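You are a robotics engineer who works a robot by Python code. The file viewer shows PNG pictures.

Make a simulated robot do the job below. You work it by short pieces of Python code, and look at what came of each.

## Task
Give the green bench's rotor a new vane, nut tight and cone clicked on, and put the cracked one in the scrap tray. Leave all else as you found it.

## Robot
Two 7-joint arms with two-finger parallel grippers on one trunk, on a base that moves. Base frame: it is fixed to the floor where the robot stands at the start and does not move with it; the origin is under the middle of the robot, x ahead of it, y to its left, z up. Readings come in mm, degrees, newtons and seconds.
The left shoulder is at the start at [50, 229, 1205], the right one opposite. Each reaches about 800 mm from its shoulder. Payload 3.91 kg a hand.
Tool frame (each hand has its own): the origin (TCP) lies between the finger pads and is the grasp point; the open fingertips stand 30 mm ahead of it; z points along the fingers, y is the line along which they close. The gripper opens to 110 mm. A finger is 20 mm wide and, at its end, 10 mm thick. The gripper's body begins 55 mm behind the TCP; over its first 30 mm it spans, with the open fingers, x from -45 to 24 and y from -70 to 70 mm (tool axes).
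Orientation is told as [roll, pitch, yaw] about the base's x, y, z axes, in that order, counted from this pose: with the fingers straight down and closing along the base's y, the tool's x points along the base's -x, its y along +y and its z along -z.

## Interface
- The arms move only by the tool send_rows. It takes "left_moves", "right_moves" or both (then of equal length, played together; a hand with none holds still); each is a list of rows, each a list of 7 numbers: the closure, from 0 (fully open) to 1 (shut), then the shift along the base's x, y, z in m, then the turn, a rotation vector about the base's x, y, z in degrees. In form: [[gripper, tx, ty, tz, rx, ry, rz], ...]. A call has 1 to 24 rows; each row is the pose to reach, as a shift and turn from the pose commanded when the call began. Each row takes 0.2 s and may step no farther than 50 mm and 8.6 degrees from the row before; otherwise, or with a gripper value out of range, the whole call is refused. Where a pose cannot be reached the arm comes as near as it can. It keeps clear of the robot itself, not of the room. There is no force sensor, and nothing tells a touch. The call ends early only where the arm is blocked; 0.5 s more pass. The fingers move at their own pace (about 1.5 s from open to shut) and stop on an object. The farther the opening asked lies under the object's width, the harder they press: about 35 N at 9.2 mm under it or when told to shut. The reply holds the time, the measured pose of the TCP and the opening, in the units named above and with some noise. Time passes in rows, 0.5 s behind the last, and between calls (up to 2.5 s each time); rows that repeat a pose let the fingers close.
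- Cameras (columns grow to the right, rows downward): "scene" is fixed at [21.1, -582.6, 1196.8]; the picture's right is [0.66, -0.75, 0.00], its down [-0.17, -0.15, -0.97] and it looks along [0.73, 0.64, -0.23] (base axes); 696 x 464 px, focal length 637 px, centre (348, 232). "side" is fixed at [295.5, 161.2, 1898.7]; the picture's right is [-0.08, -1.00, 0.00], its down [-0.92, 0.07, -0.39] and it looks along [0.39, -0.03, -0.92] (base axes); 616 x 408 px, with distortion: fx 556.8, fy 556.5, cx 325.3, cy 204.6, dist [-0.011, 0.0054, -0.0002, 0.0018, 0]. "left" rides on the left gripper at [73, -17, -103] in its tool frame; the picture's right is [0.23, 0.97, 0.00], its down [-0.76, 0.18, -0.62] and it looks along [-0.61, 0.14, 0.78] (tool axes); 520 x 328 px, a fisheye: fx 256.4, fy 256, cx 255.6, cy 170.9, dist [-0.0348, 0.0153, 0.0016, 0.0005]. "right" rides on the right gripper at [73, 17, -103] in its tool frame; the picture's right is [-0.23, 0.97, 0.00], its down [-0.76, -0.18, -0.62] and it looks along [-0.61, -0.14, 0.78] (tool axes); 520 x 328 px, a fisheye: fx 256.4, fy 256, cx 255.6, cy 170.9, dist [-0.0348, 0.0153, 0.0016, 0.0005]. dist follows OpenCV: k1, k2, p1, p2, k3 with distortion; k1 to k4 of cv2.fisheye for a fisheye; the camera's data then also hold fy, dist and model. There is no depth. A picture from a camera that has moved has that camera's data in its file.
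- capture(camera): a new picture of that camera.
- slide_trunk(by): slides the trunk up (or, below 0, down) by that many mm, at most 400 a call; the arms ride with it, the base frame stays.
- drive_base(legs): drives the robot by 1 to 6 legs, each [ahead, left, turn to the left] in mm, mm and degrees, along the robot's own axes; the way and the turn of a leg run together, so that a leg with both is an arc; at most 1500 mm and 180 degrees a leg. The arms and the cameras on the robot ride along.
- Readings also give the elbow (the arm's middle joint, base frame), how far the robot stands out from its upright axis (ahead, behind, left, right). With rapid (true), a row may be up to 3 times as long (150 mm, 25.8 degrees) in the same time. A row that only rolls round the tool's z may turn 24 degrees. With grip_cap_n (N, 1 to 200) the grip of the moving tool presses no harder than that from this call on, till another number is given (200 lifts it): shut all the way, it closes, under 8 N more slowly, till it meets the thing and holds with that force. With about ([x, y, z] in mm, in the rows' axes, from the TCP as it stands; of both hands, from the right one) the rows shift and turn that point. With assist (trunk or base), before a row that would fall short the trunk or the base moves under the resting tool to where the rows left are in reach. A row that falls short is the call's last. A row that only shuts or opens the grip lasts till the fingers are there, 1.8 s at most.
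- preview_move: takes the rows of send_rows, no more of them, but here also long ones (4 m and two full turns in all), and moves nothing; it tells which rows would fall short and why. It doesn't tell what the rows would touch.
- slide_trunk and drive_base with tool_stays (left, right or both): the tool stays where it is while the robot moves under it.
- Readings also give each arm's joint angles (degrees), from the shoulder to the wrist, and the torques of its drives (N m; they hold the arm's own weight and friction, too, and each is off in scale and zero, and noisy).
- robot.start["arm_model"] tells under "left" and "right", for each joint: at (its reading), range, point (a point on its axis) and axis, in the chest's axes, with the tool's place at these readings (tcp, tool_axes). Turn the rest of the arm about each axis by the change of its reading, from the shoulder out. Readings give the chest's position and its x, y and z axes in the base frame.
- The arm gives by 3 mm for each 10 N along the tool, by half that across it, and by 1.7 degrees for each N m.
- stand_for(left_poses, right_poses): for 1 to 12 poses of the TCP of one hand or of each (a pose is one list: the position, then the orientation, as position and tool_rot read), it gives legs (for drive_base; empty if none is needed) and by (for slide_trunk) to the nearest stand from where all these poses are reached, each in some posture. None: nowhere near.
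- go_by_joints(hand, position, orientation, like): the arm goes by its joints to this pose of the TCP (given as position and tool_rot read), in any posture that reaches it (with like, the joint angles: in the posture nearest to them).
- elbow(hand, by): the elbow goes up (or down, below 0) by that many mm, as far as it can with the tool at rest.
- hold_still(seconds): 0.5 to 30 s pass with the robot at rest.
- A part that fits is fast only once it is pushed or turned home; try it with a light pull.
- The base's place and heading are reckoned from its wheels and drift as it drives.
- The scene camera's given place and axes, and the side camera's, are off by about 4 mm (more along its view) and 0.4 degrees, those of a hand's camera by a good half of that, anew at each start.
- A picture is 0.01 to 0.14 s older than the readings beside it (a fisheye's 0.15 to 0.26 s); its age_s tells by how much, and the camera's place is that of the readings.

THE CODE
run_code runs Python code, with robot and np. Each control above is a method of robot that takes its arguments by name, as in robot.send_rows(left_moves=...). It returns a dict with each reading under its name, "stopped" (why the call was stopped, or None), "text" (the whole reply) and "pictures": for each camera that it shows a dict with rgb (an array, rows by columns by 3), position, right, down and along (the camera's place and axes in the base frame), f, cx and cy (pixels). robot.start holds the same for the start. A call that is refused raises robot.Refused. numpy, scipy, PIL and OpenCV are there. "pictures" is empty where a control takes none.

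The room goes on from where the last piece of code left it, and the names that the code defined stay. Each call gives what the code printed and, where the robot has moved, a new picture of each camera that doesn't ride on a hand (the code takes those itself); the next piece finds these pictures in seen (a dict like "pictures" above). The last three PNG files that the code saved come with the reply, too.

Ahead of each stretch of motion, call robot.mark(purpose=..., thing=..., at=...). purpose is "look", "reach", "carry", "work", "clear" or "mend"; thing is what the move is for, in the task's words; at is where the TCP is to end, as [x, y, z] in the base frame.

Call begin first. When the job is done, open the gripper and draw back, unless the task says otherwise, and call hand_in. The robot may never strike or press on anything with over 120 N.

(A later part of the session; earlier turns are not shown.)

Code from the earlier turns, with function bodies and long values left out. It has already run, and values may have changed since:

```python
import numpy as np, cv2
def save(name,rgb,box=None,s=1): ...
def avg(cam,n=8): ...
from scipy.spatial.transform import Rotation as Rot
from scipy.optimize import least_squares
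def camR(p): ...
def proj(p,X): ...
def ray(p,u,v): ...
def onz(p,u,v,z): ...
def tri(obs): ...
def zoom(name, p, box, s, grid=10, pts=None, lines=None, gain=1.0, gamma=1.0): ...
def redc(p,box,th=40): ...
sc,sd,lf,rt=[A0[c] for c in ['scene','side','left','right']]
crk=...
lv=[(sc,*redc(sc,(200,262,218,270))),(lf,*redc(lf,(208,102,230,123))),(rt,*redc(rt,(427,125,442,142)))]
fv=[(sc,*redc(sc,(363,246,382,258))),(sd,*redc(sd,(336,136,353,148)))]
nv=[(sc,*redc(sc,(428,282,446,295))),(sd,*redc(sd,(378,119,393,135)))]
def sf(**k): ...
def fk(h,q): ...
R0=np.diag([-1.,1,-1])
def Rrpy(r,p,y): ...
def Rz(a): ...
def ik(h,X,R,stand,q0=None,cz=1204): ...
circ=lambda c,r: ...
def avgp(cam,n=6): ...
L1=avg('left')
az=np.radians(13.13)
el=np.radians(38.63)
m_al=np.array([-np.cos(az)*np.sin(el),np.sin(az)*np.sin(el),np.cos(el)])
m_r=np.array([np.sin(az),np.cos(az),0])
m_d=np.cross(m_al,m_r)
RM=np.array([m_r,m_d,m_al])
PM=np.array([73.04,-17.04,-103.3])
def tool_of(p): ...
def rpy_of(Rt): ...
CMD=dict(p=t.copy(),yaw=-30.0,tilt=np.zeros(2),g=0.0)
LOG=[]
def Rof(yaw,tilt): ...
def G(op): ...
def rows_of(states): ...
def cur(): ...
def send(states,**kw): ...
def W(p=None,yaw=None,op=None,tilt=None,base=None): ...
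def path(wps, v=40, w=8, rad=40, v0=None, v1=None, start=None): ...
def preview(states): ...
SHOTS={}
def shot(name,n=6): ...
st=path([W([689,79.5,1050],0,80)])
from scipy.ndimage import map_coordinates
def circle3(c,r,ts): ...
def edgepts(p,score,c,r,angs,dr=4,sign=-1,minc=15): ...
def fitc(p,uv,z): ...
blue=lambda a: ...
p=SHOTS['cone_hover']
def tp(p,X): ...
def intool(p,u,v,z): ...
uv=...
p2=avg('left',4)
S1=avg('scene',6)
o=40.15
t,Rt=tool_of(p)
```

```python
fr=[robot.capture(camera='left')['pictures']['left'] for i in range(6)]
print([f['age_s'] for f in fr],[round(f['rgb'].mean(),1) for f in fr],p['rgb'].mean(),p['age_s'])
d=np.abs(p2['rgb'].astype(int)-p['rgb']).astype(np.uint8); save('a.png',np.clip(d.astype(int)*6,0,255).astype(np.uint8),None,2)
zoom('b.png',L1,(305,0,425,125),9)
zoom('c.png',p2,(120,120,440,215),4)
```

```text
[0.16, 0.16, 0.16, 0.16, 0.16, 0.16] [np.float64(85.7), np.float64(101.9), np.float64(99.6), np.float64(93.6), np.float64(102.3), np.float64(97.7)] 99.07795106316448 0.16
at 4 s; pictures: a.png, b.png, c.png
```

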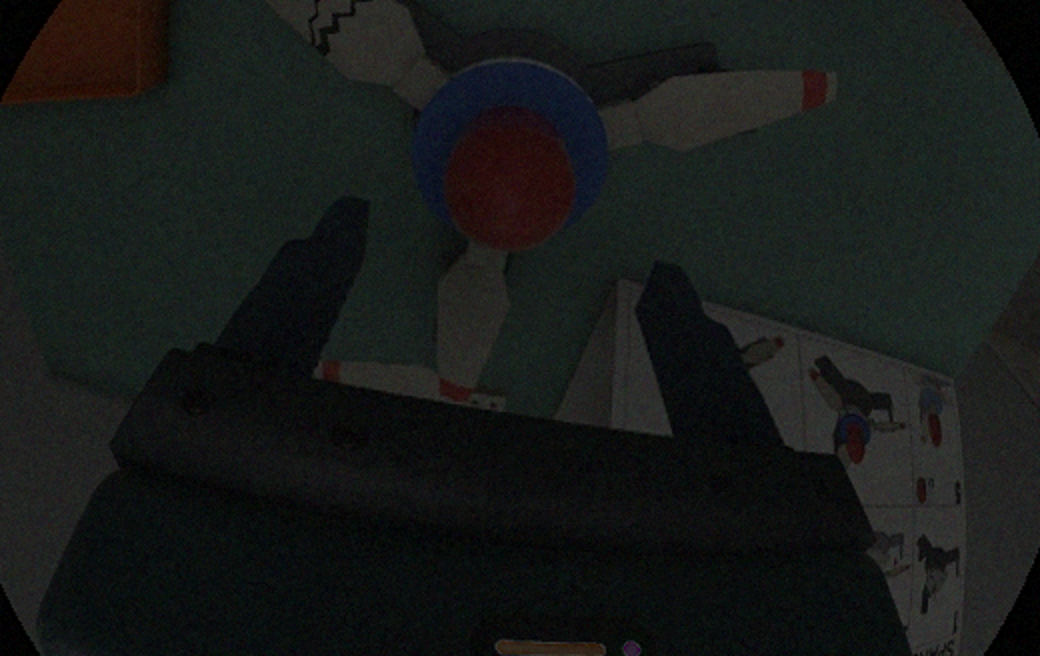

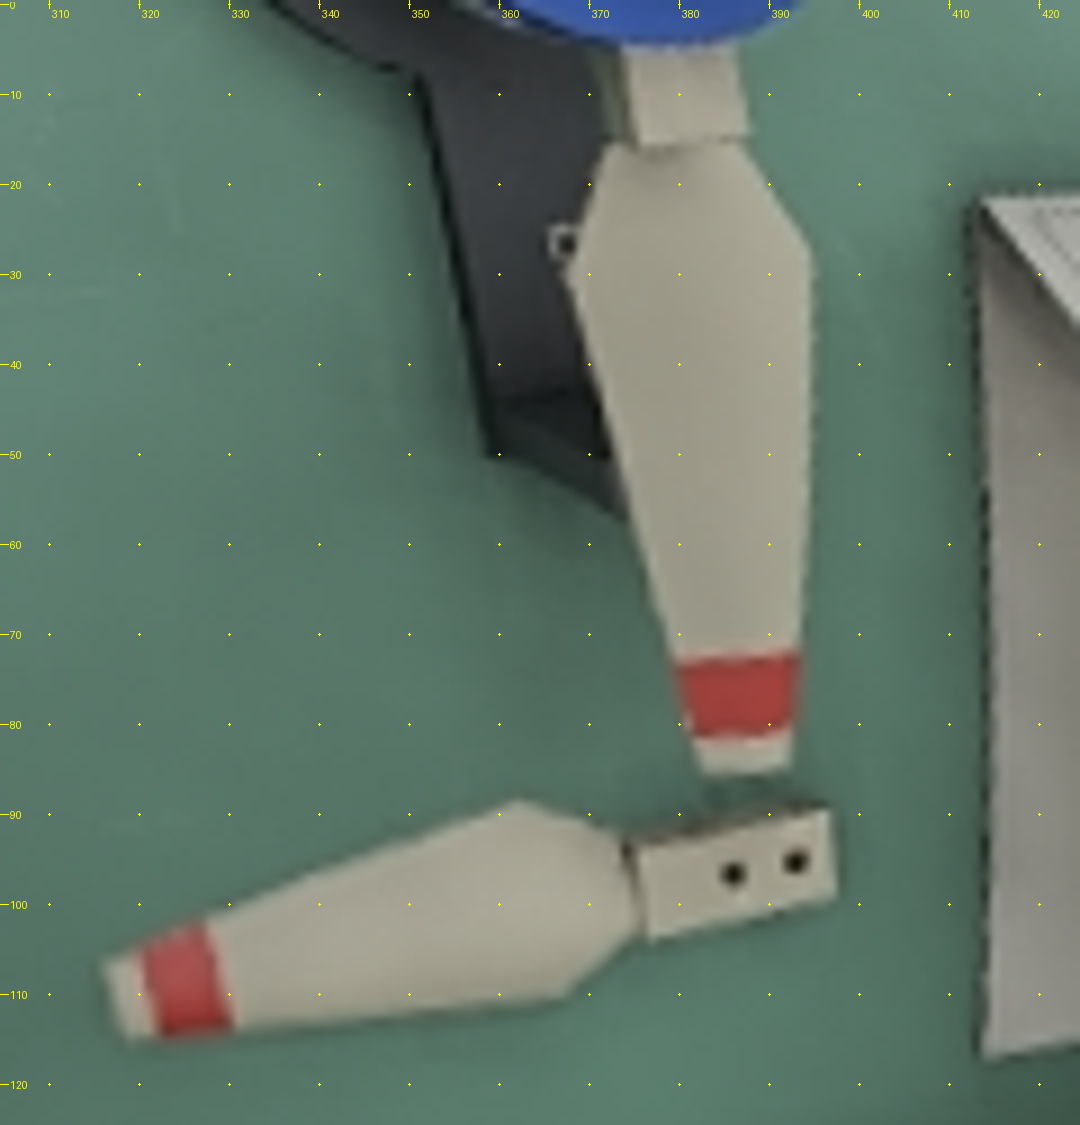

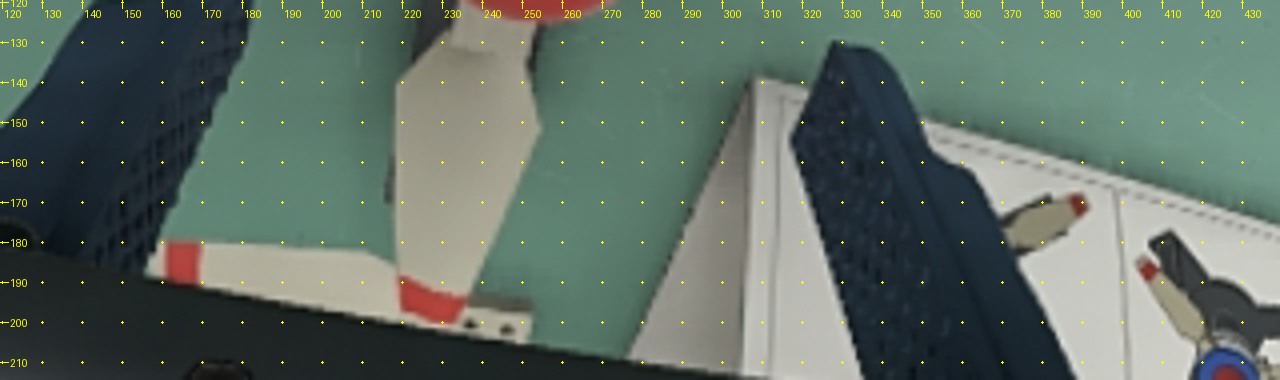

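```python
def darkc(p,u,v,r=3):
    a=p['rgb'].astype(float).mean(2)
    for it in range(3):
        u0,v0=int(round(u)),int(round(v)); R=int(np.ceil(r))+1
        vv,uu=np.mgrid[v0-R:v0+R+1,u0-R:u0+R+1]; s=a[v0-R:v0+R+1,u0-R:u0+R+1]
        m=np.hypot(uu-u,vv-v)<=r; bg=np.percentile(s[m],80); w=np.clip(bg-s-0.15*(bg-s[m].min()),0,None)*m
        u,v=(w*uu).sum()/w.sum(),(w*vv).sum()/w.sum()
    return u,v
SD1=avg('side',8)
SHOTS['cone_hover']['rgb']=((p['rgb'].astype(float)*6+p2['rgb']*4.)/10).astype(np.uint8)
CAMS=dict(sc=sc,sd=sd,rt=rt); 
def cam(n): return CAMS[n] if n in CAMS else SHOTS[n]
OBS=[]  # landmark, camera, u, v, sigma
def ob(l,c,u,v,s=0.5): OBS.append((l,c,float(u),float(v),s))
for (pp,u,v),n in zip(crk,['sc','sd','s0','rt']): ob('crk',n,u,v)
for (pp,u,v),n in zip(lv,['sc','s0','rt']): ob('lv',n,u,v)
ob('lv','cone_hover',*redc(p,(396,30,418,60))); ob('lv','sd',*redc(SD1,(275,251,293,270)))
for (pp,u,v),n in zip(fv,['sc','sd']): ob('fv',n,u,v)
ob('fv','s1',*redc(L1,(376,69,397,85)))
for (pp,u,v),n in zip(nv,['sc','sd']): ob('nv',n,u,v)
ob('nv','s1',*redc(L1,(317,99,334,118)))
ob('h1','sd',*darkc(sd,323.9,130.4,2.5),.3); ob('h2','sd',*darkc(sd,331,129.7,2.5),.3)
ob('h1','s1',*darkc(L1,393,95.3,2.5),.3); ob('h2','s1',*darkc(L1,386,96.7,2.5),.3)
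ob('h1','cone_hover',*darkc(p,246.2,201.7,2.2),.4); ob('h2','cone_hover',*darkc(p,237,200.5,2.2),.5)
ob('h2','sc',382.6,271.8,.6)
for n,u,v in [('sd',301.5,189.3),('s0',191.5,168.5),('s1',413.3,21.5),('cone_hover',307.5,138.8)]: ob('card',n,u,v,.8)
for n,u,v in [('sc',38,272),('sd',76,339.5),('s0',430.8,103)]: ob('tnl',n,u,v,1)
for n,u,v in [('sc',692,326),('sd',543,75.5)]: ob('tfr',n,u,v,1)
for n,u,v in [('sd',291.5,47),('sc',361.5,128)]: ob('ctr',n,u,v,.7)
ob('screwC','s0',*darkc(lf,112.5,100.8,1.3),.5)
OBS.pop()
CIRC=[('plate','cone_hover',uv_) for uv_ in [edgepts(p,blue,[689.3,80,922],46.2,np.r_[45:125:8,240:316:8],dr=3)]]
CIRC.append(('plate','sd',edgepts(sd,blue,[688.5,79.2,922],44.5,np.r_[40:100:10,260:320:10],dr=6)))
CIRC.append(('plate','s1',edgepts(L1,blue,[688.5,79.2,926],44.5,np.r_[-20:21:5],dr=6)))
ob('plate','sc',307.3,265.5,.6)
FT=[('cone_hover',[-10,-42.9,30],(323,213.2)),('cone_hover',[-10,-50.2,30],None)]
def corr(n,x):
    p=cam(n); q=dict(p); R=camR(p); pos=np.array(p['position'],float)
    k={'sc':0,'sd':6,'rt':12}.get(n,18); d=x[k:k+6]
    pos=pos+R.T@d[:3]; R=Rot.from_rotvec(np.radians(d[3:])).as_matrix()@R
    if n in('rt','s0'):  # before the drive
        Q=Rz(x[26]); c=np.array([690,80,0.]); pos=Q@(pos-c)+c+[x[24],x[25],0]; R=R@Q.T
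    q.update(position=pos,right=R[0],down=R[1],along=R[2]); return q
def solve(verbose=True):
    names=sorted({o[0] for o in OBS}|{c[0] for c in CIRC}); X0=[]
    for l in names:
        oo=[(cam(o[1]),o[2],o[3]) for o in OBS if o[0]==l]
        X0.append(INIT[l] if l in INIT else tri(oo)[0])
    cn=sorted({c[0] for c in CIRC}); 
    x0=np.r_[np.zeros(27),np.ravel(X0),[INITR[c] for c in cn]]
    sig=np.r_[[2.5,2.5,4,.3,.3,.3]*2,[1.4,1.4,2,.17,.17,.17]*2,4,4,.3]
    used={o[1] for o in OBS}|{c[1] for c in CIRC}|{'sc'}
    def res(x):
        C={n:corr(n,x) for n in used}; X=dict(zip(names,x[27:27+3*len(names)].reshape(-1,3))); Rr=dict(zip(cn,x[27+3*len(names):]))
        out=[x[:27]/sig]
        for l,c,u,v,s in OBS: out.append((proj(C[c],X[l])[0]-[u,v])/s)
        for l,c,uvs in CIRC:
            q=C[c]; D=np.array(RAYC[(l,c)])@camR(q); Y=q['position']+D*((X[l][2]-q['position'][2])/D[:,2])[:,None]
            dist=np.linalg.norm(X[l]-q['position'])
            out.append((np.hypot(*(Y[:,:2]-X[l][:2]).T)-Rr[l])/(dist/q['f']*0.25*np.sqrt(max(len(uvs),4)/4)))
        # fingertips seen by the scene camera, and the fingers' middle in the hand camera
        t,Rt=tool_of(SHOTS['cone_hover'])
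        out.append((proj(C['sc'],t+Rt@np.array([10,-50.15,30]))[0][1:]-[213.2])/.5)
        out.append((proj(C['sc'],t+Rt@np.array([10,50.15,30]))[0]-[279,204.3])/.6)
        out.append((proj(C['sc'],t+Rt@np.array([-10,-50.15,30]))[0]-[336.2,211.7])/.6)
        q=C['cone_hover']; F=[]
        for uv in [(184.3,99.6),(181.3,130),(328,129.6),(317.3,155)]:
            d=Rt.T@ray(q,*uv); o=Rt.T@(q['position']-t); F.append(o+d*(30-o[2])/d[2])
        out.append(np.mean(F,0)[:2]/.4)
        return np.concatenate(out)
    RAYC={(l,c):[camR(cam(c))@ray(cam(c),u,v) for u,v in uvs] for l,c,uvs in CIRC}
    s=least_squares(res,x0,loss='soft_l1',f_scale=1.5)
    cov=np.linalg.inv(s.jac.T@s.jac); sd_=np.sqrt(np.diag(cov))
    X=dict(zip(names,s.x[27:27+3*len(names)].reshape(-1,3)))
    if verbose:
        print('rms',s.fun.std(),'max',np.abs(s.fun).max())
        for k,n in [(0,'sc'),(6,'sd'),(12,'rt'),(18,'left')]: print(n,s.x[k:k+6],sd_[k:k+6])
        print('drift',s.x[24:27])
        for i,l in enumerate(names): print(l,X[l],sd_[27+3*i:30+3*i])
        print(dict(zip(cn,s.x[27+3*len(names):])))
    return s.x,X
INIT=dict(plate=np.array([689,79.5,926.])); INITR=dict(plate=45.)
XC,LM=solve()
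```

```text
rms 0.5001441220401448 max 1.9642361954871603
sc [-0.92 -1.08  1.95 -0.4  -0.03  0.04] [2.03 2.33 2.91 0.14 0.12 0.17]
sd [-0.48 -0.3   3.82 -0.07  0.05 -0.23] [2.15 2.11 3.03 0.12 0.12 0.15]
rt [-0.61  1.43  0.64  0.15  0.09 -0.11] [1.26 1.38 1.74 0.17 0.15 0.16]
left [ 0.74 -0.23  2.82  0.18  0.04 -0.19] [0.51 0.52 0.98 0.15 0.12 0.09]
drift [-0.4  -0.13  0.  ]
card [773.44 173.13 863.68] [1.69 1.25 2.66]
crk [609.44 -53.84 921.38] [1.01 0.8  1.04]
ctr [ 923.59  170.07 1122.38] [1.99 1.44 1.58]
fv [844.11  80.62 920.37] [1.35 0.99 1.33]
h1 [905.44 116.89 866.22] [1.61 0.91 1.86]
h2 [904.93 101.81 867.32] [1.44 0.87 1.46]
lv [609.34 215.36 921.09] [0.76 0.89 1.13]
nv [906.61 -15.55 860.52] [1.63 0.94 1.62]
plate [687.68  80.62 931.28] [0.73 0.49 1.2 ]
tfr [1011.85 -385.52  856.43] [3.83 1.87 2.83]
tnl [506.47 608.81 857.07] [1.95 3.22 3.09]
{'plate': np.float64(43.94104200479402)}
at 4 s; pictures: none, as the robot has not moved
```

```python
def C(n): return corr(n,XC)
robot.mark(purpose='reach',thing='cone',at=[687.8,80.6,966])
st=path([W([686.9,79.5,967],0,66)],v=30)
st+=[W(op=0,base=st[-1])]
send(st)
p=shot('cone_grip'); save('l.png',p['rgb'],None,2.5)
CONE_ON=cur()
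zoom('a.png',avg('scene',4),(245,170,375,300),7)
```

```text
t 6.7 cmd [686.9  79.5 967. ] 0.0 read [688.4, 79.4, 965.8] [0.1, 0.0, -0.1] open 49.1 
  q [85.3, 82.8, -95.3, 121.3, -95.7, 82.0, -111.0] tq [5.31, 0.41, 6.91, 0.5, -0.07, 0.09, 0.04] chest z 1206.4
cam-TCP [688.55  79.78 965.61] [ 0.11  0.01 -0.13] minus cmd [ 1.65  0.28 -1.39]
at 7 s; pictures: scene, side, l.png, a.png
```

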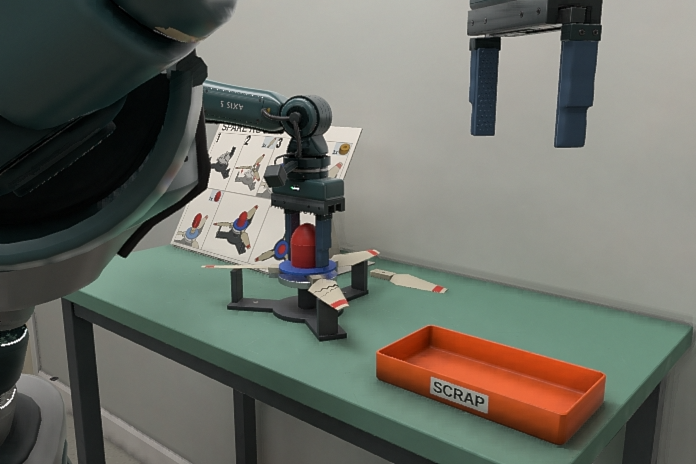

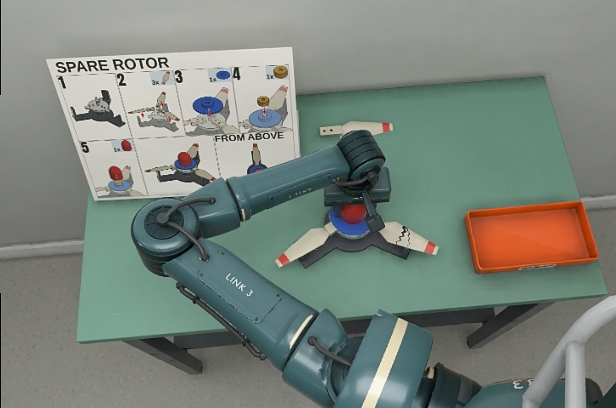

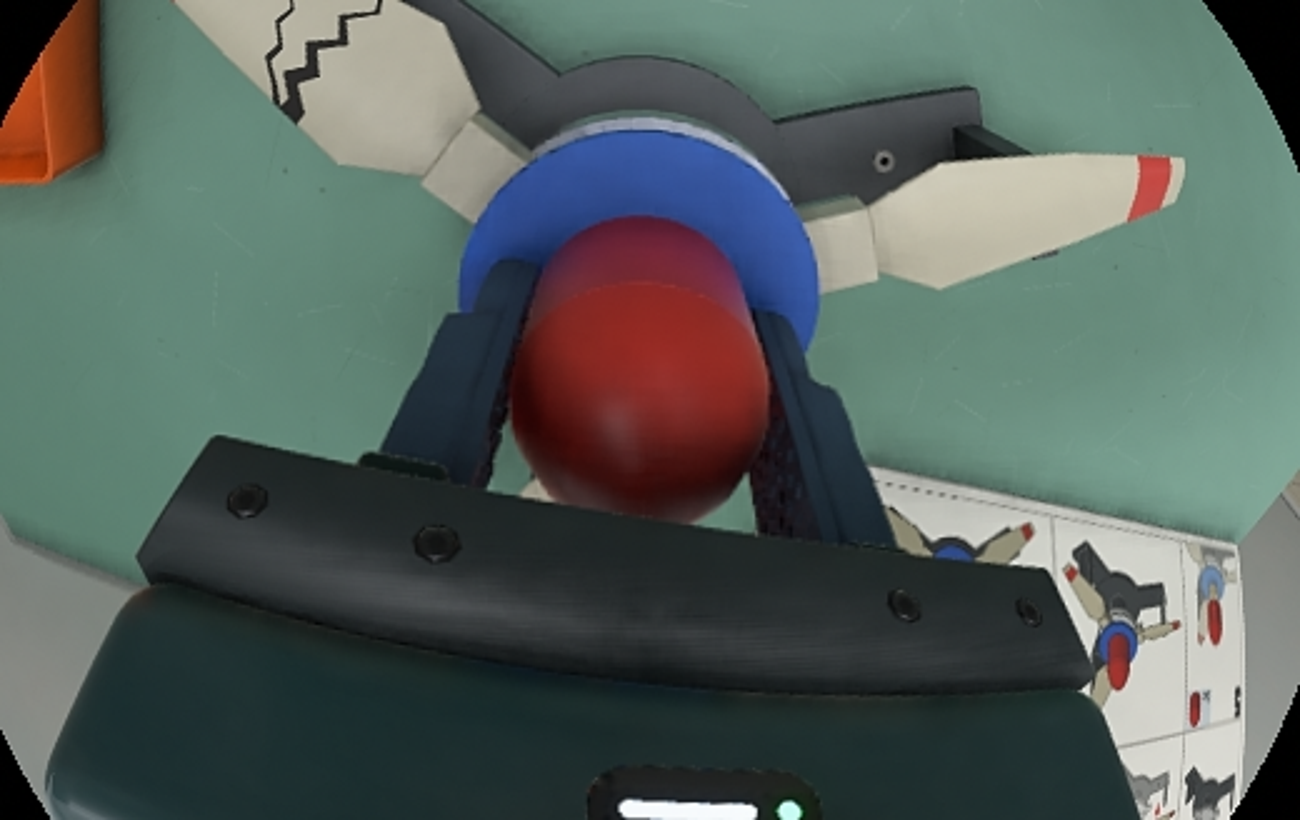

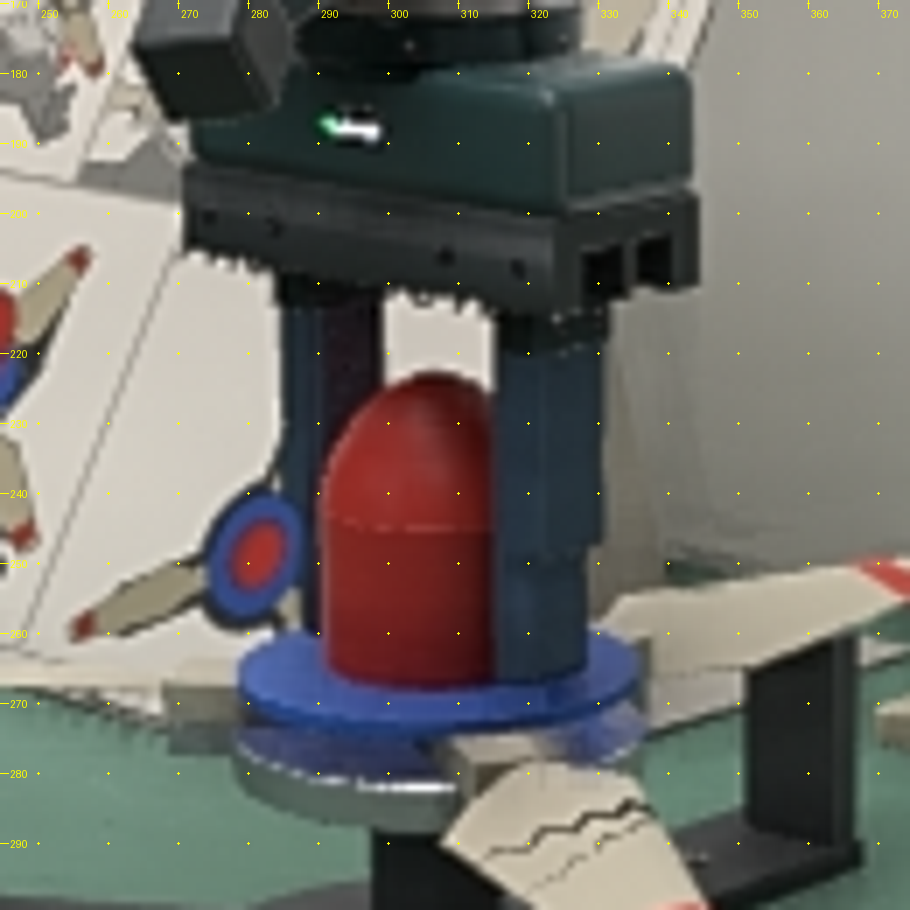

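```python
robot.mark(purpose='work',thing='cone',at=[688,80,1026])
c=CMD['p'].copy()
send([W(c+[0,0,dz]) for dz in (2,5,9,14,21,31,44,55,60)])
p=shot('cone_up'); save('l.png',p['rgb'],None,2.5)
zoom('a.png',avg('scene',6),(245,170,375,300),7)
```

```text
t 9.1 cmd [ 686.9   79.5 1027. ] 0.0 read [688.4, 78.6, 1024.6] [0.1, 0.0, 0.0] open 48.8 
  q [90.5, 83.5, -88.9, 122.1, -89.1, 91.5, -111.4] tq [5.63, -1.06, 7.16, -0.33, -0.12, 0.0, 0.1] chest z 1206.4
cam-TCP [ 688.17   80.03 1025.16] [0.16 0.15 0.01] minus cmd [ 1.27  0.53 -1.84]
at 9 s; pictures: scene, side, l.png, a.png
```

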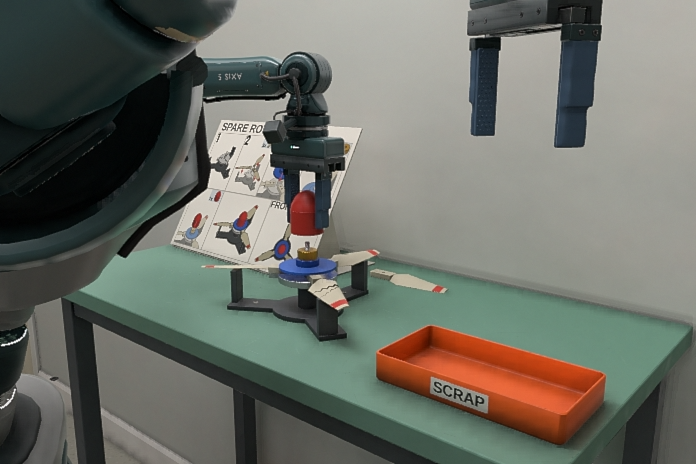

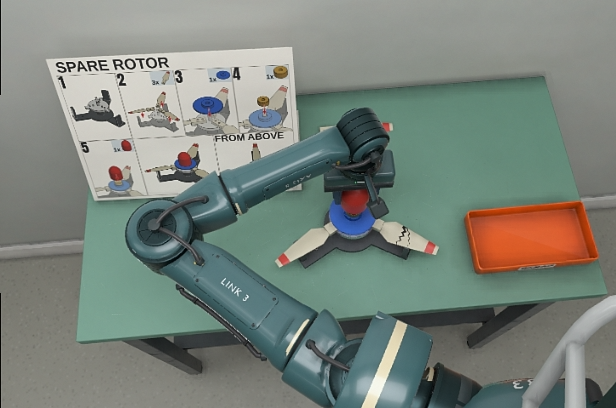

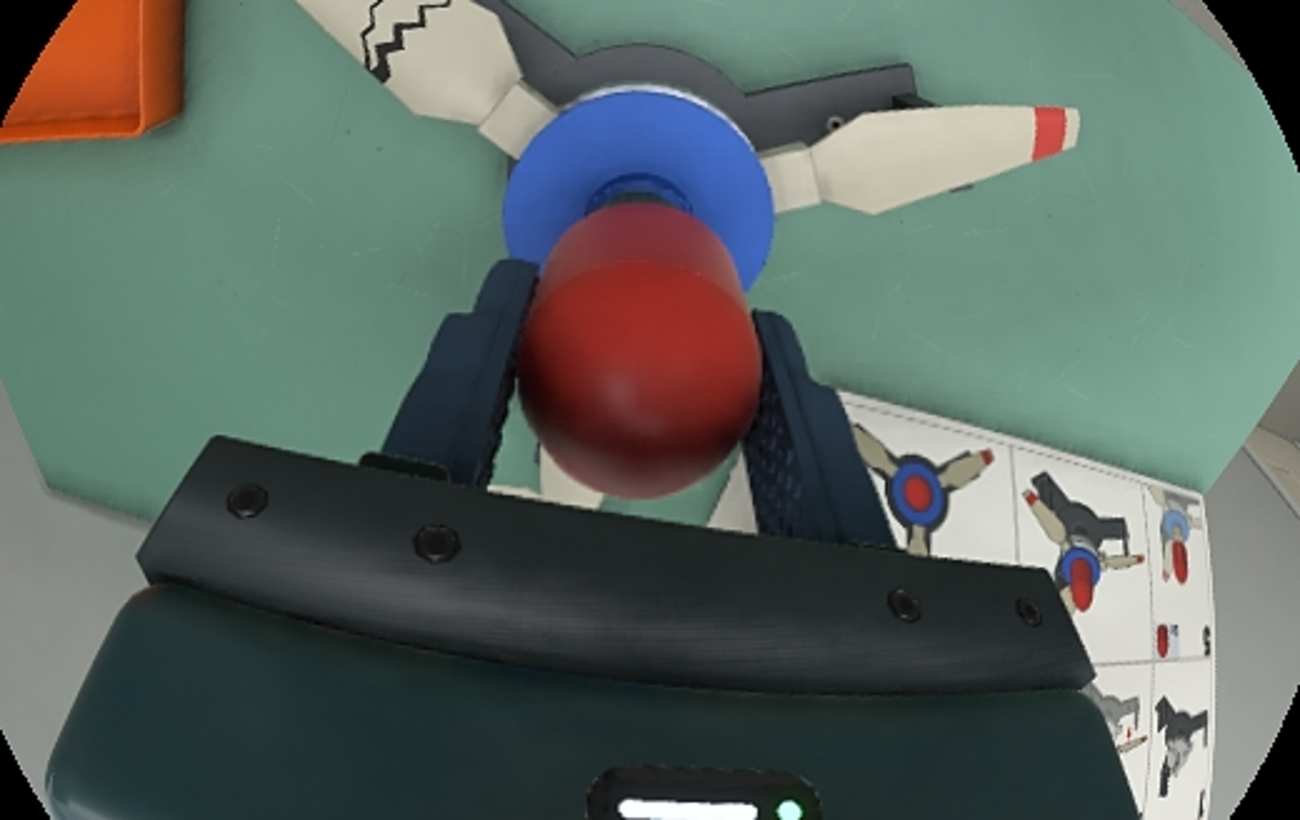

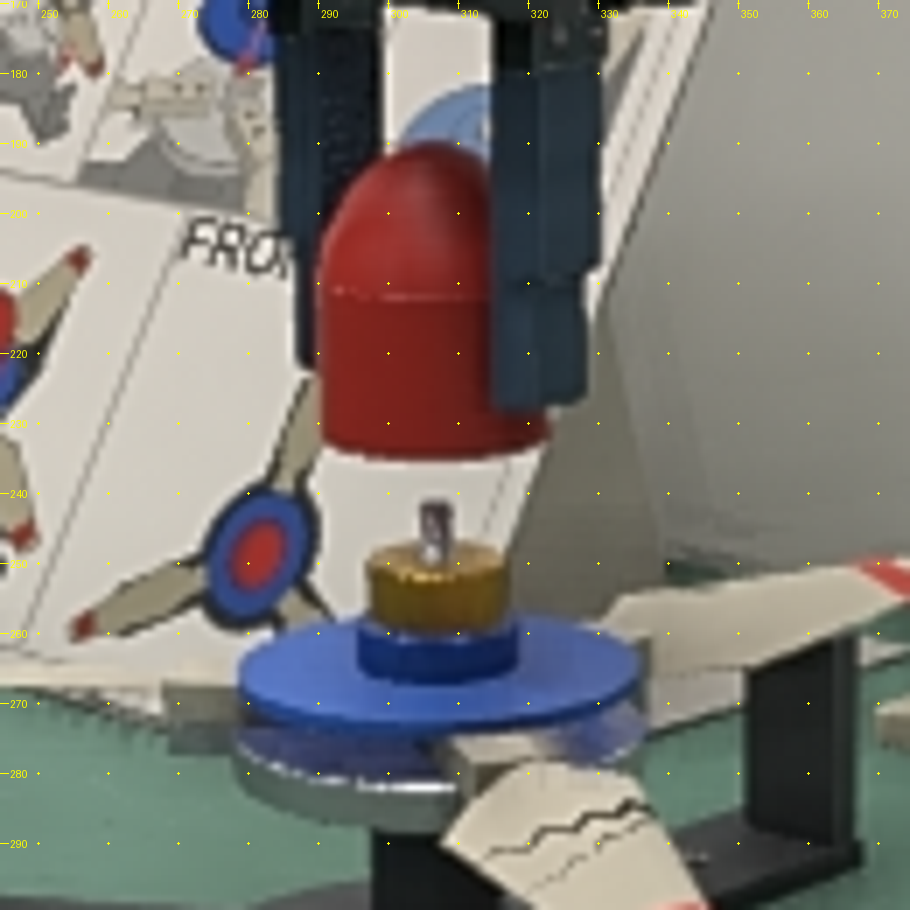

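```python
S2=avg('scene',10)
for n in ('cone_grip','cone_up'):
    q=C(n); u,v=proj(q,LM['lv'])[0]; ob('lv',n,*redc(q,(int(u-14),int(v-20),int(u+14),int(v+20))),.7)
    CIRC.append(('plate',n,edgepts(q,blue,LM['plate'],44.3,np.r_[70:115:5,250:290:5] if n=='cone_up' else np.r_[90:115:4,250:262:4],dr=2.5)))
    print(len(CIRC[-1][2]))
XC,LM=solve()
red=lambda a:a[...,0]-a[...,2]
for n,dz in (('cone_grip',0),('cone_up',51.5)):
    q=C(n); zb=LM['plate'][2]+dz
    uv=edgepts(q,red,[687.8,80.6,zb],25,np.r_[125:236:5],dr=4)
    X=np.array([onz(q,u,v,zb) for u,v in uv]); s=least_squares(lambda a:np.hypot(*(X[:,:2]-a).T)-24.7,[688,80]); print(n,len(uv),s.x,s.fun.std(),fitc(q,uv,zb))
q=C('sc'); ax=LM['plate']
def zat(v,c,q=q):
    return least_squares(lambda z:proj(q,[c[0],c[1],z[0]])[0][1]-v,[950]).x[0]
dv=(ax[:2]-q['position'][:2]); dv/=np.linalg.norm(dv)
fr_=lambda r:ax[:2]-r*dv
print('stud top',zat(241.5,ax),'nut top',zat(252.2,fr_(15.5)),'nut bottom',zat(260,fr_(15.5)),'boss top',zat(260.6,fr_(17.5)),'boss bottom',zat(267,fr_(17.5)),'plate top',zat(272,fr_(44.5)),'plate bottom',zat(274.5,fr_(44.5)),'hub top',zat(281.7,fr_(45)),'cone rim now',zat(235.2,fr_(25)),'cone rim before',zat(267.7,fr_(25)))
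zoom('a.png',S2,(280,180,335,292),11,grid=5)
q=C('cone_up')
zoom('b.png',q,(190,55,320,210),7,lines=[proj(q,circle3([687.8,80.6,z],24.7,np.linspace(0,6.3,60))) for z in (982,1016)])
```

```text
10
17
rms 0.521718889795212 max 1.8763006479084652
sc [-1.42 -1.25  1.89 -0.4  -0.07  0.07] [2.11 2.35 2.85 0.15 0.12 0.17]
sd [-0.93 -0.49  3.54 -0.06  0.01 -0.32] [2.19 2.1  2.89 0.11 0.12 0.16]
rt [-1.12  1.52  0.66  0.16  0.15 -0.11] [1.39 1.41 1.76 0.17 0.16 0.16]
left [ 1.51 -0.18  2.09  0.17  0.25 -0.16] [0.46 0.5  0.93 0.12 0.1  0.09]
drift [-0.45  0.69 -0.01]
card [773.35 172.56 863.88] [1.63 1.23 2.65]
crk [608.97 -54.23 921.79] [0.98 0.79 1.01]
ctr [ 923.37  169.5  1122.58] [1.94 1.43 1.58]
fv [843.79  80.03 920.62] [1.27 0.99 1.32]
h1 [905.16 116.09 866.5 ] [1.49 0.9  1.8 ]
h2 [904.59 101.02 867.6 ] [1.32 0.86 1.45]
lv [609.44 215.31 920.94] [0.67 0.85 1.04]
nv [906.03 -16.27 860.93] [1.51 0.95 1.61]
plate [687.43  80.35 931.71] [0.64 0.49 1.11]
tfr [1010.43 -386.07  857.28] [3.77 1.85 2.81]
tnl [507.03 608.98 856.65] [1.94 3.13 3.05]
{'plate': np.float64(43.97038356677492)}
cone_grip 23 [687.65  80.44] 0.08167110057723256 (array([688.15,  80.44,  25.14]), np.float64(0.042135879357662935))
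cone_up 23 [686.43  80.43] 0.3483428536543201 (array([685.74,  80.46,  24.07]), np.float64(0.32324326073012827))
stud top 967.9333285470789 nut top 955.292546256706 nut bottom 943.2299997520836 boss top 942.852892697125 boss bottom 932.9213914014085 plate top 933.1239171115319 plate bottom 929.33218646352 hub top 918.5294415983 cone rim now 983.5750258049954 cone rim before 933.9982057154837
at 9 s; pictures: a.png, b.png
```

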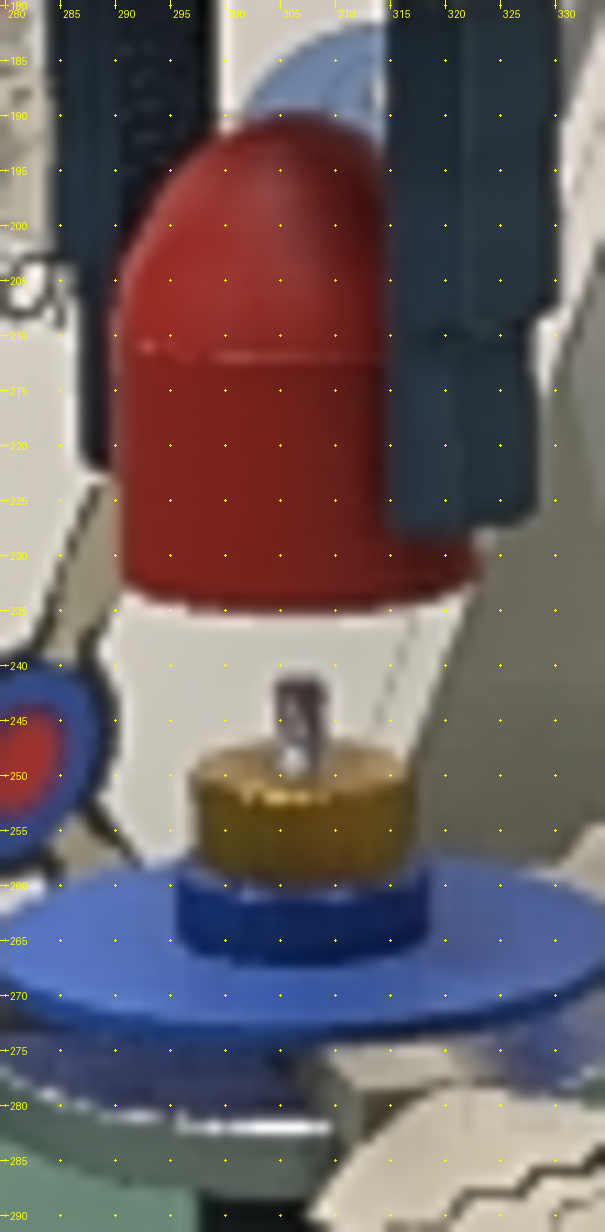

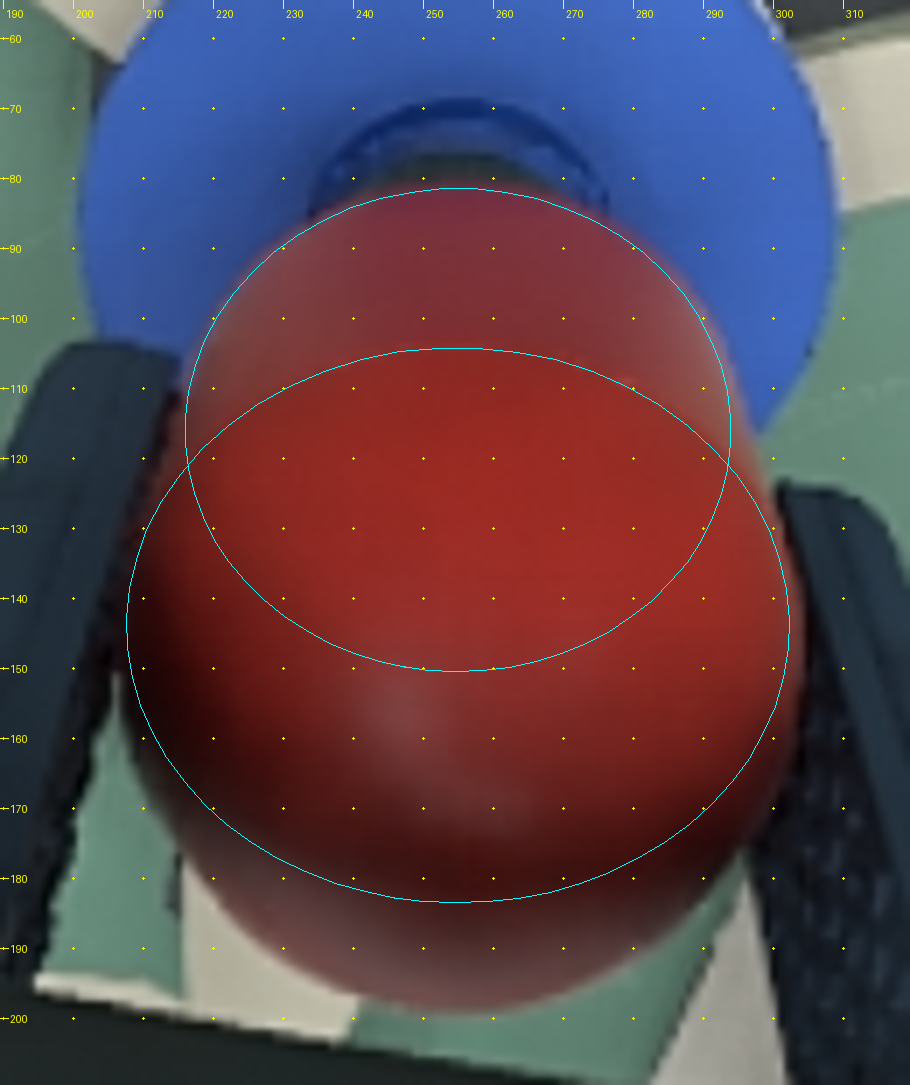

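```python
CONE_P=np.array([840,-115,899.5])
robot.mark(purpose='carry',thing='cone',at=list(CONE_P))
st=path([W([840,-115,1015]),W(CONE_P)],v=42,rad=75,v1=3)
print(len(st)); preview(st)
send(st)
p=shot('cone_down'); save('l.png',p['rgb'],None,2.5)
zoom('a.png',avg('scene',6),(410,220,540,330),7)
```

```text
11
every row is in reach
t 11.6 cmd [ 840.  -115.   899.5] 0.0 read [843.3, -117.4, 899.3] [-0.1, -0.1, -0.1] open 48.8 
  q [79.7, 33.9, -94.5, 60.1, -92.3, 76.7, -123.1] tq [11.47, 0.49, 5.26, 0.51, -0.09, 0.05, 0.1] chest z 1208.3
cam-TCP [ 842.39 -116.31  901.79] [-0.14 -0.03  0.  ] minus cmd [ 2.39 -1.31  2.29]
at 12 s; pictures: scene, side, l.png, a.png
```

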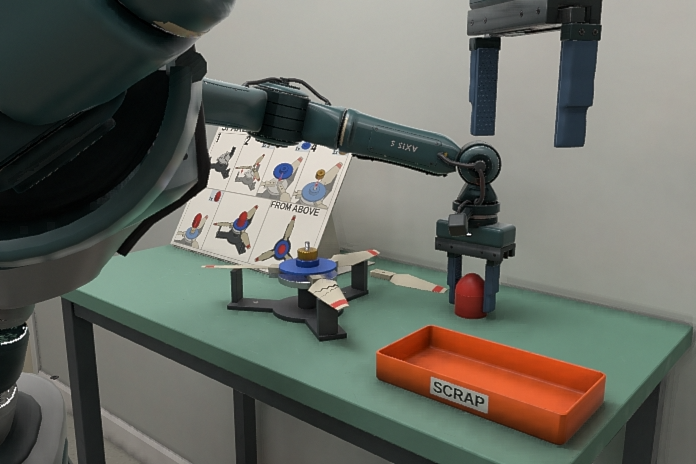

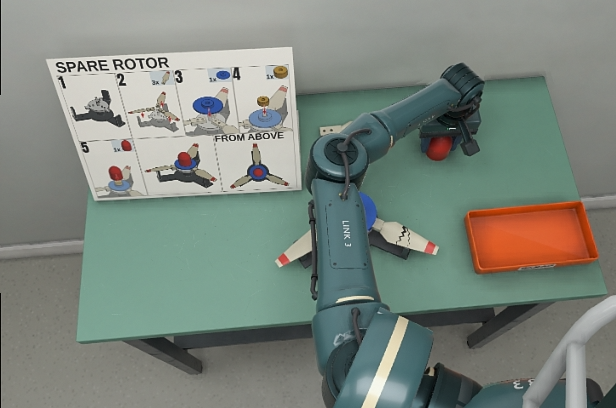

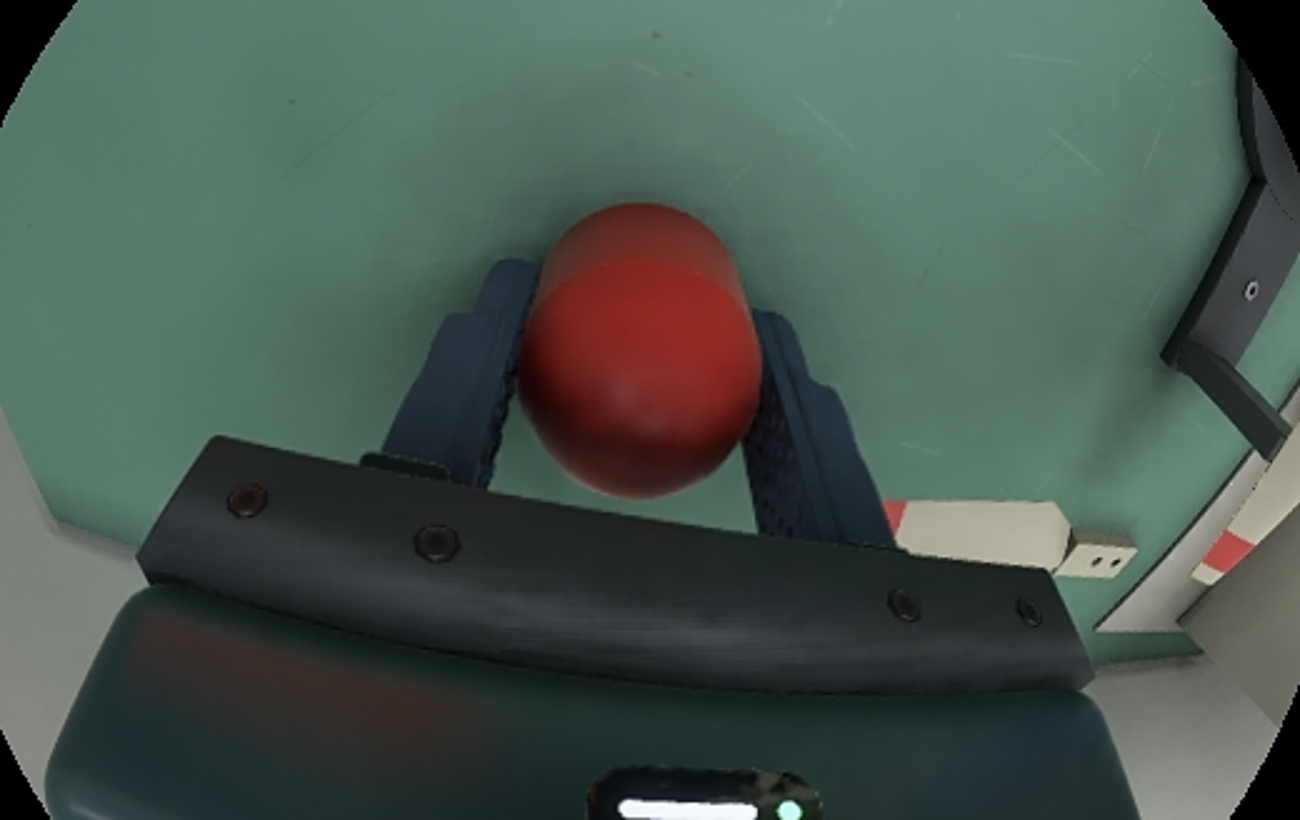

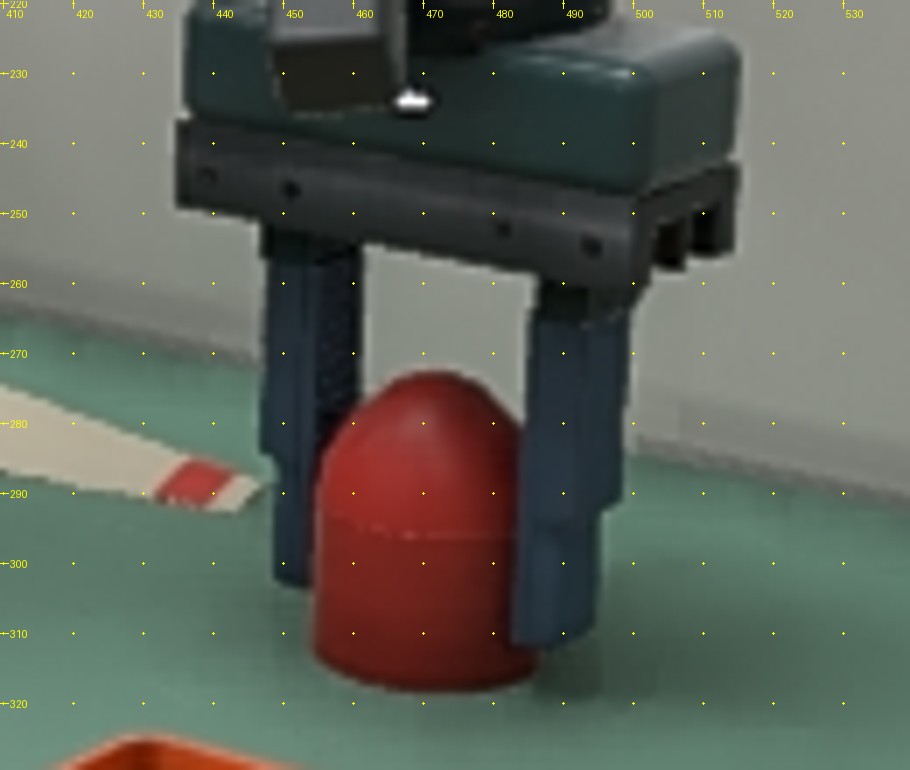

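```python
p=shot('cone_down')
q=C('cone_down')
for l in('h1','h2'):
    u,v=proj(q,LM[l])[0]; uv=darkc(q,u,v,2.5); print(l,u,v,uv); ob(l,'cone_down',*uv,.4)
u,v=proj(q,LM['fv'])[0]; uv=redc(q,(int(u-14),int(v-12),int(u+14),int(v+12))); print(u,v,uv); ob('fv','cone_down',*uv,.7)
XC,LM=solve()
q=C('sc'); c=np.array([842,-116.3]); dv=(c-q['position'][:2]); dv/=np.linalg.norm(dv)
print('rim',zat(318.4,c-25*dv,q),'apex',zat(272.5,c,q), 'apex on rotor',zat(222.5,LM['plate'],q),'apex lifted',zat(189.5,LM['plate'],q))
zoom('a.png',C('cone_down'),(410,190,490,250),12,grid=5)
```

```text
cam-TCP [ 842.39 -116.31  901.79] [-0.14 -0.03  0.  ] minus cmd [ 2.39 -1.31  2.29]
h1 444.8494350798946 224.72709643805942 (np.float64(445.79521657665606), np.float64(224.57015320180759))
h2 437.9568634150677 224.39448201563857 (np.float64(438.3121109619374), np.float64(224.0749873589873))
490.09933817543026 221.78157518539464 (np.float64(490.50679172056914), np.float64(220.49178525226392))
rms 0.5288162488262611 max 2.104443753643068
sc [-1.46 -1.53  2.33 -0.38 -0.06  0.03] [2.11 2.33 2.76 0.14 0.12 0.16]
sd [-0.88 -0.78  4.42 -0.03 -0.   -0.33] [2.18 2.11 2.79 0.11 0.12 0.16]
rt [-1.19  1.39  0.61  0.15  0.15 -0.11] [1.41 1.36 1.76 0.17 0.16 0.16]
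left [ 1.42  0.06  2.04  0.09  0.27 -0.18] [0.42 0.44 0.9  0.08 0.1  0.08]
drift [-0.15  0.76 -0.02]
card [772.95 172.32 864.15] [1.56 1.18 2.63]
crk [608.78 -54.26 921.92] [0.96 0.78 0.98]
ctr [ 923.01  169.17 1122.37] [1.79 1.38 1.55]
fv [843.23  79.95 920.35] [0.81 0.94 0.96]
h1 [904.11 115.75 867.3 ] [0.8  0.8  1.03]
h2 [904.08 100.81 867.67] [0.77 0.78 0.97]
lv [609.37 215.16 921.1 ] [0.64 0.78 1.02]
nv [905.56 -16.37 860.91] [1.3  0.92 1.47]
plate [687.22  80.19 932.06] [0.59 0.42 1.07]
tfr [1009.78 -385.93  857.1 ] [3.6  1.82 2.68]
tnl [506.98 608.31 857.12] [1.94 3.04 3.02]
{'plate': np.float64(43.892411936495236)}
rim 858.9056575243641 apex 922.9726112828353 apex on rotor 997.3318915124976 apex lifted 1047.351496604757
at 12 s; pictures: a.png
```

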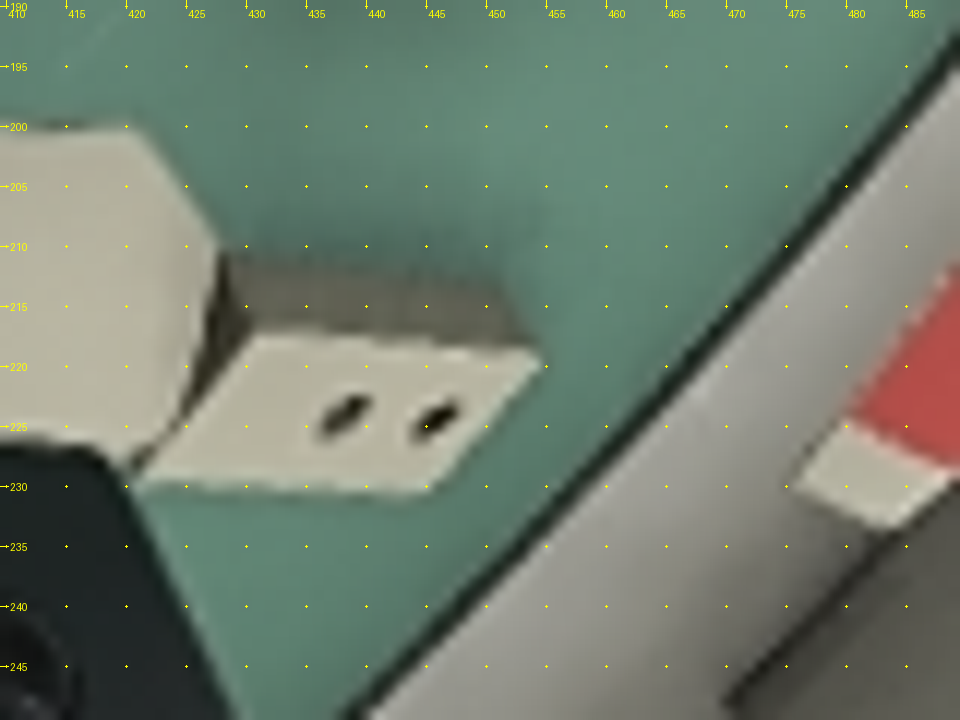

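```python
robot.mark(purpose='clear',thing='cone',at=[840,-115,975])
c=CMD['p']+[0,0,-2]; CONE_P=c.copy()
send([W(c),W(c,op=64)])
p=shot('cone_rel'); 
AX=np.array([687.3,80.2]); OFF=np.array([1.3,0.4,-1.5])
robot.mark(purpose='reach',thing='nut',at=[687.3,80.2,975.5])
tg=np.r_[AX,975.5]-OFF
st=path([W([840,-115,1025],0,64),W([tg[0],tg[1],1035],-50,50),W(tg,-50,50)],v=42,rad=45,v1=5)
print(len(st)); preview(st)
send(st)
p=shot('nut0'); save('l.png',p['rgb'],None,2.5)
zoom('a.png',avg('scene',6),(245,170,375,300),7)
```

```text
t 12.4 cmd [ 840.  -115.   897.5] 0.0 read [842.2, -116.1, 896.5] [-0.1, 0.0, -0.1] open 64.0 
  q [79.3, 34.0, -94.6, 60.2, -92.4, 76.4, -123.1] tq [14.38, 0.46, 6.5, 0.03, -0.11, -0.1, 0.12] chest z 1208.1
cam-TCP [ 841.57 -116.11  897.22] [-0.07  0.04 -0.02] minus cmd [ 1.57 -1.11 -0.28]
13
every row is in reach
t 15.6 cmd [686.   79.8 977. ] -50.0 read [688.2, 81.1, 973.0] [0.0, 0.2, -50.1] open 49.9 
  q [87.1, 83.5, -94.9, 121.8, -94.4, 83.7, -161.4] tq [5.6, 0.64, 6.94, 0.21, -0.09, 0.04, 0.06] chest z 1204.4
cam-TCP [687.13  81.62 974.95] [  0.02   0.28 -50.1 ] minus cmd [ 1.13  1.82 -2.05]
at 16 s; pictures: scene, side, l.png, a.png
```

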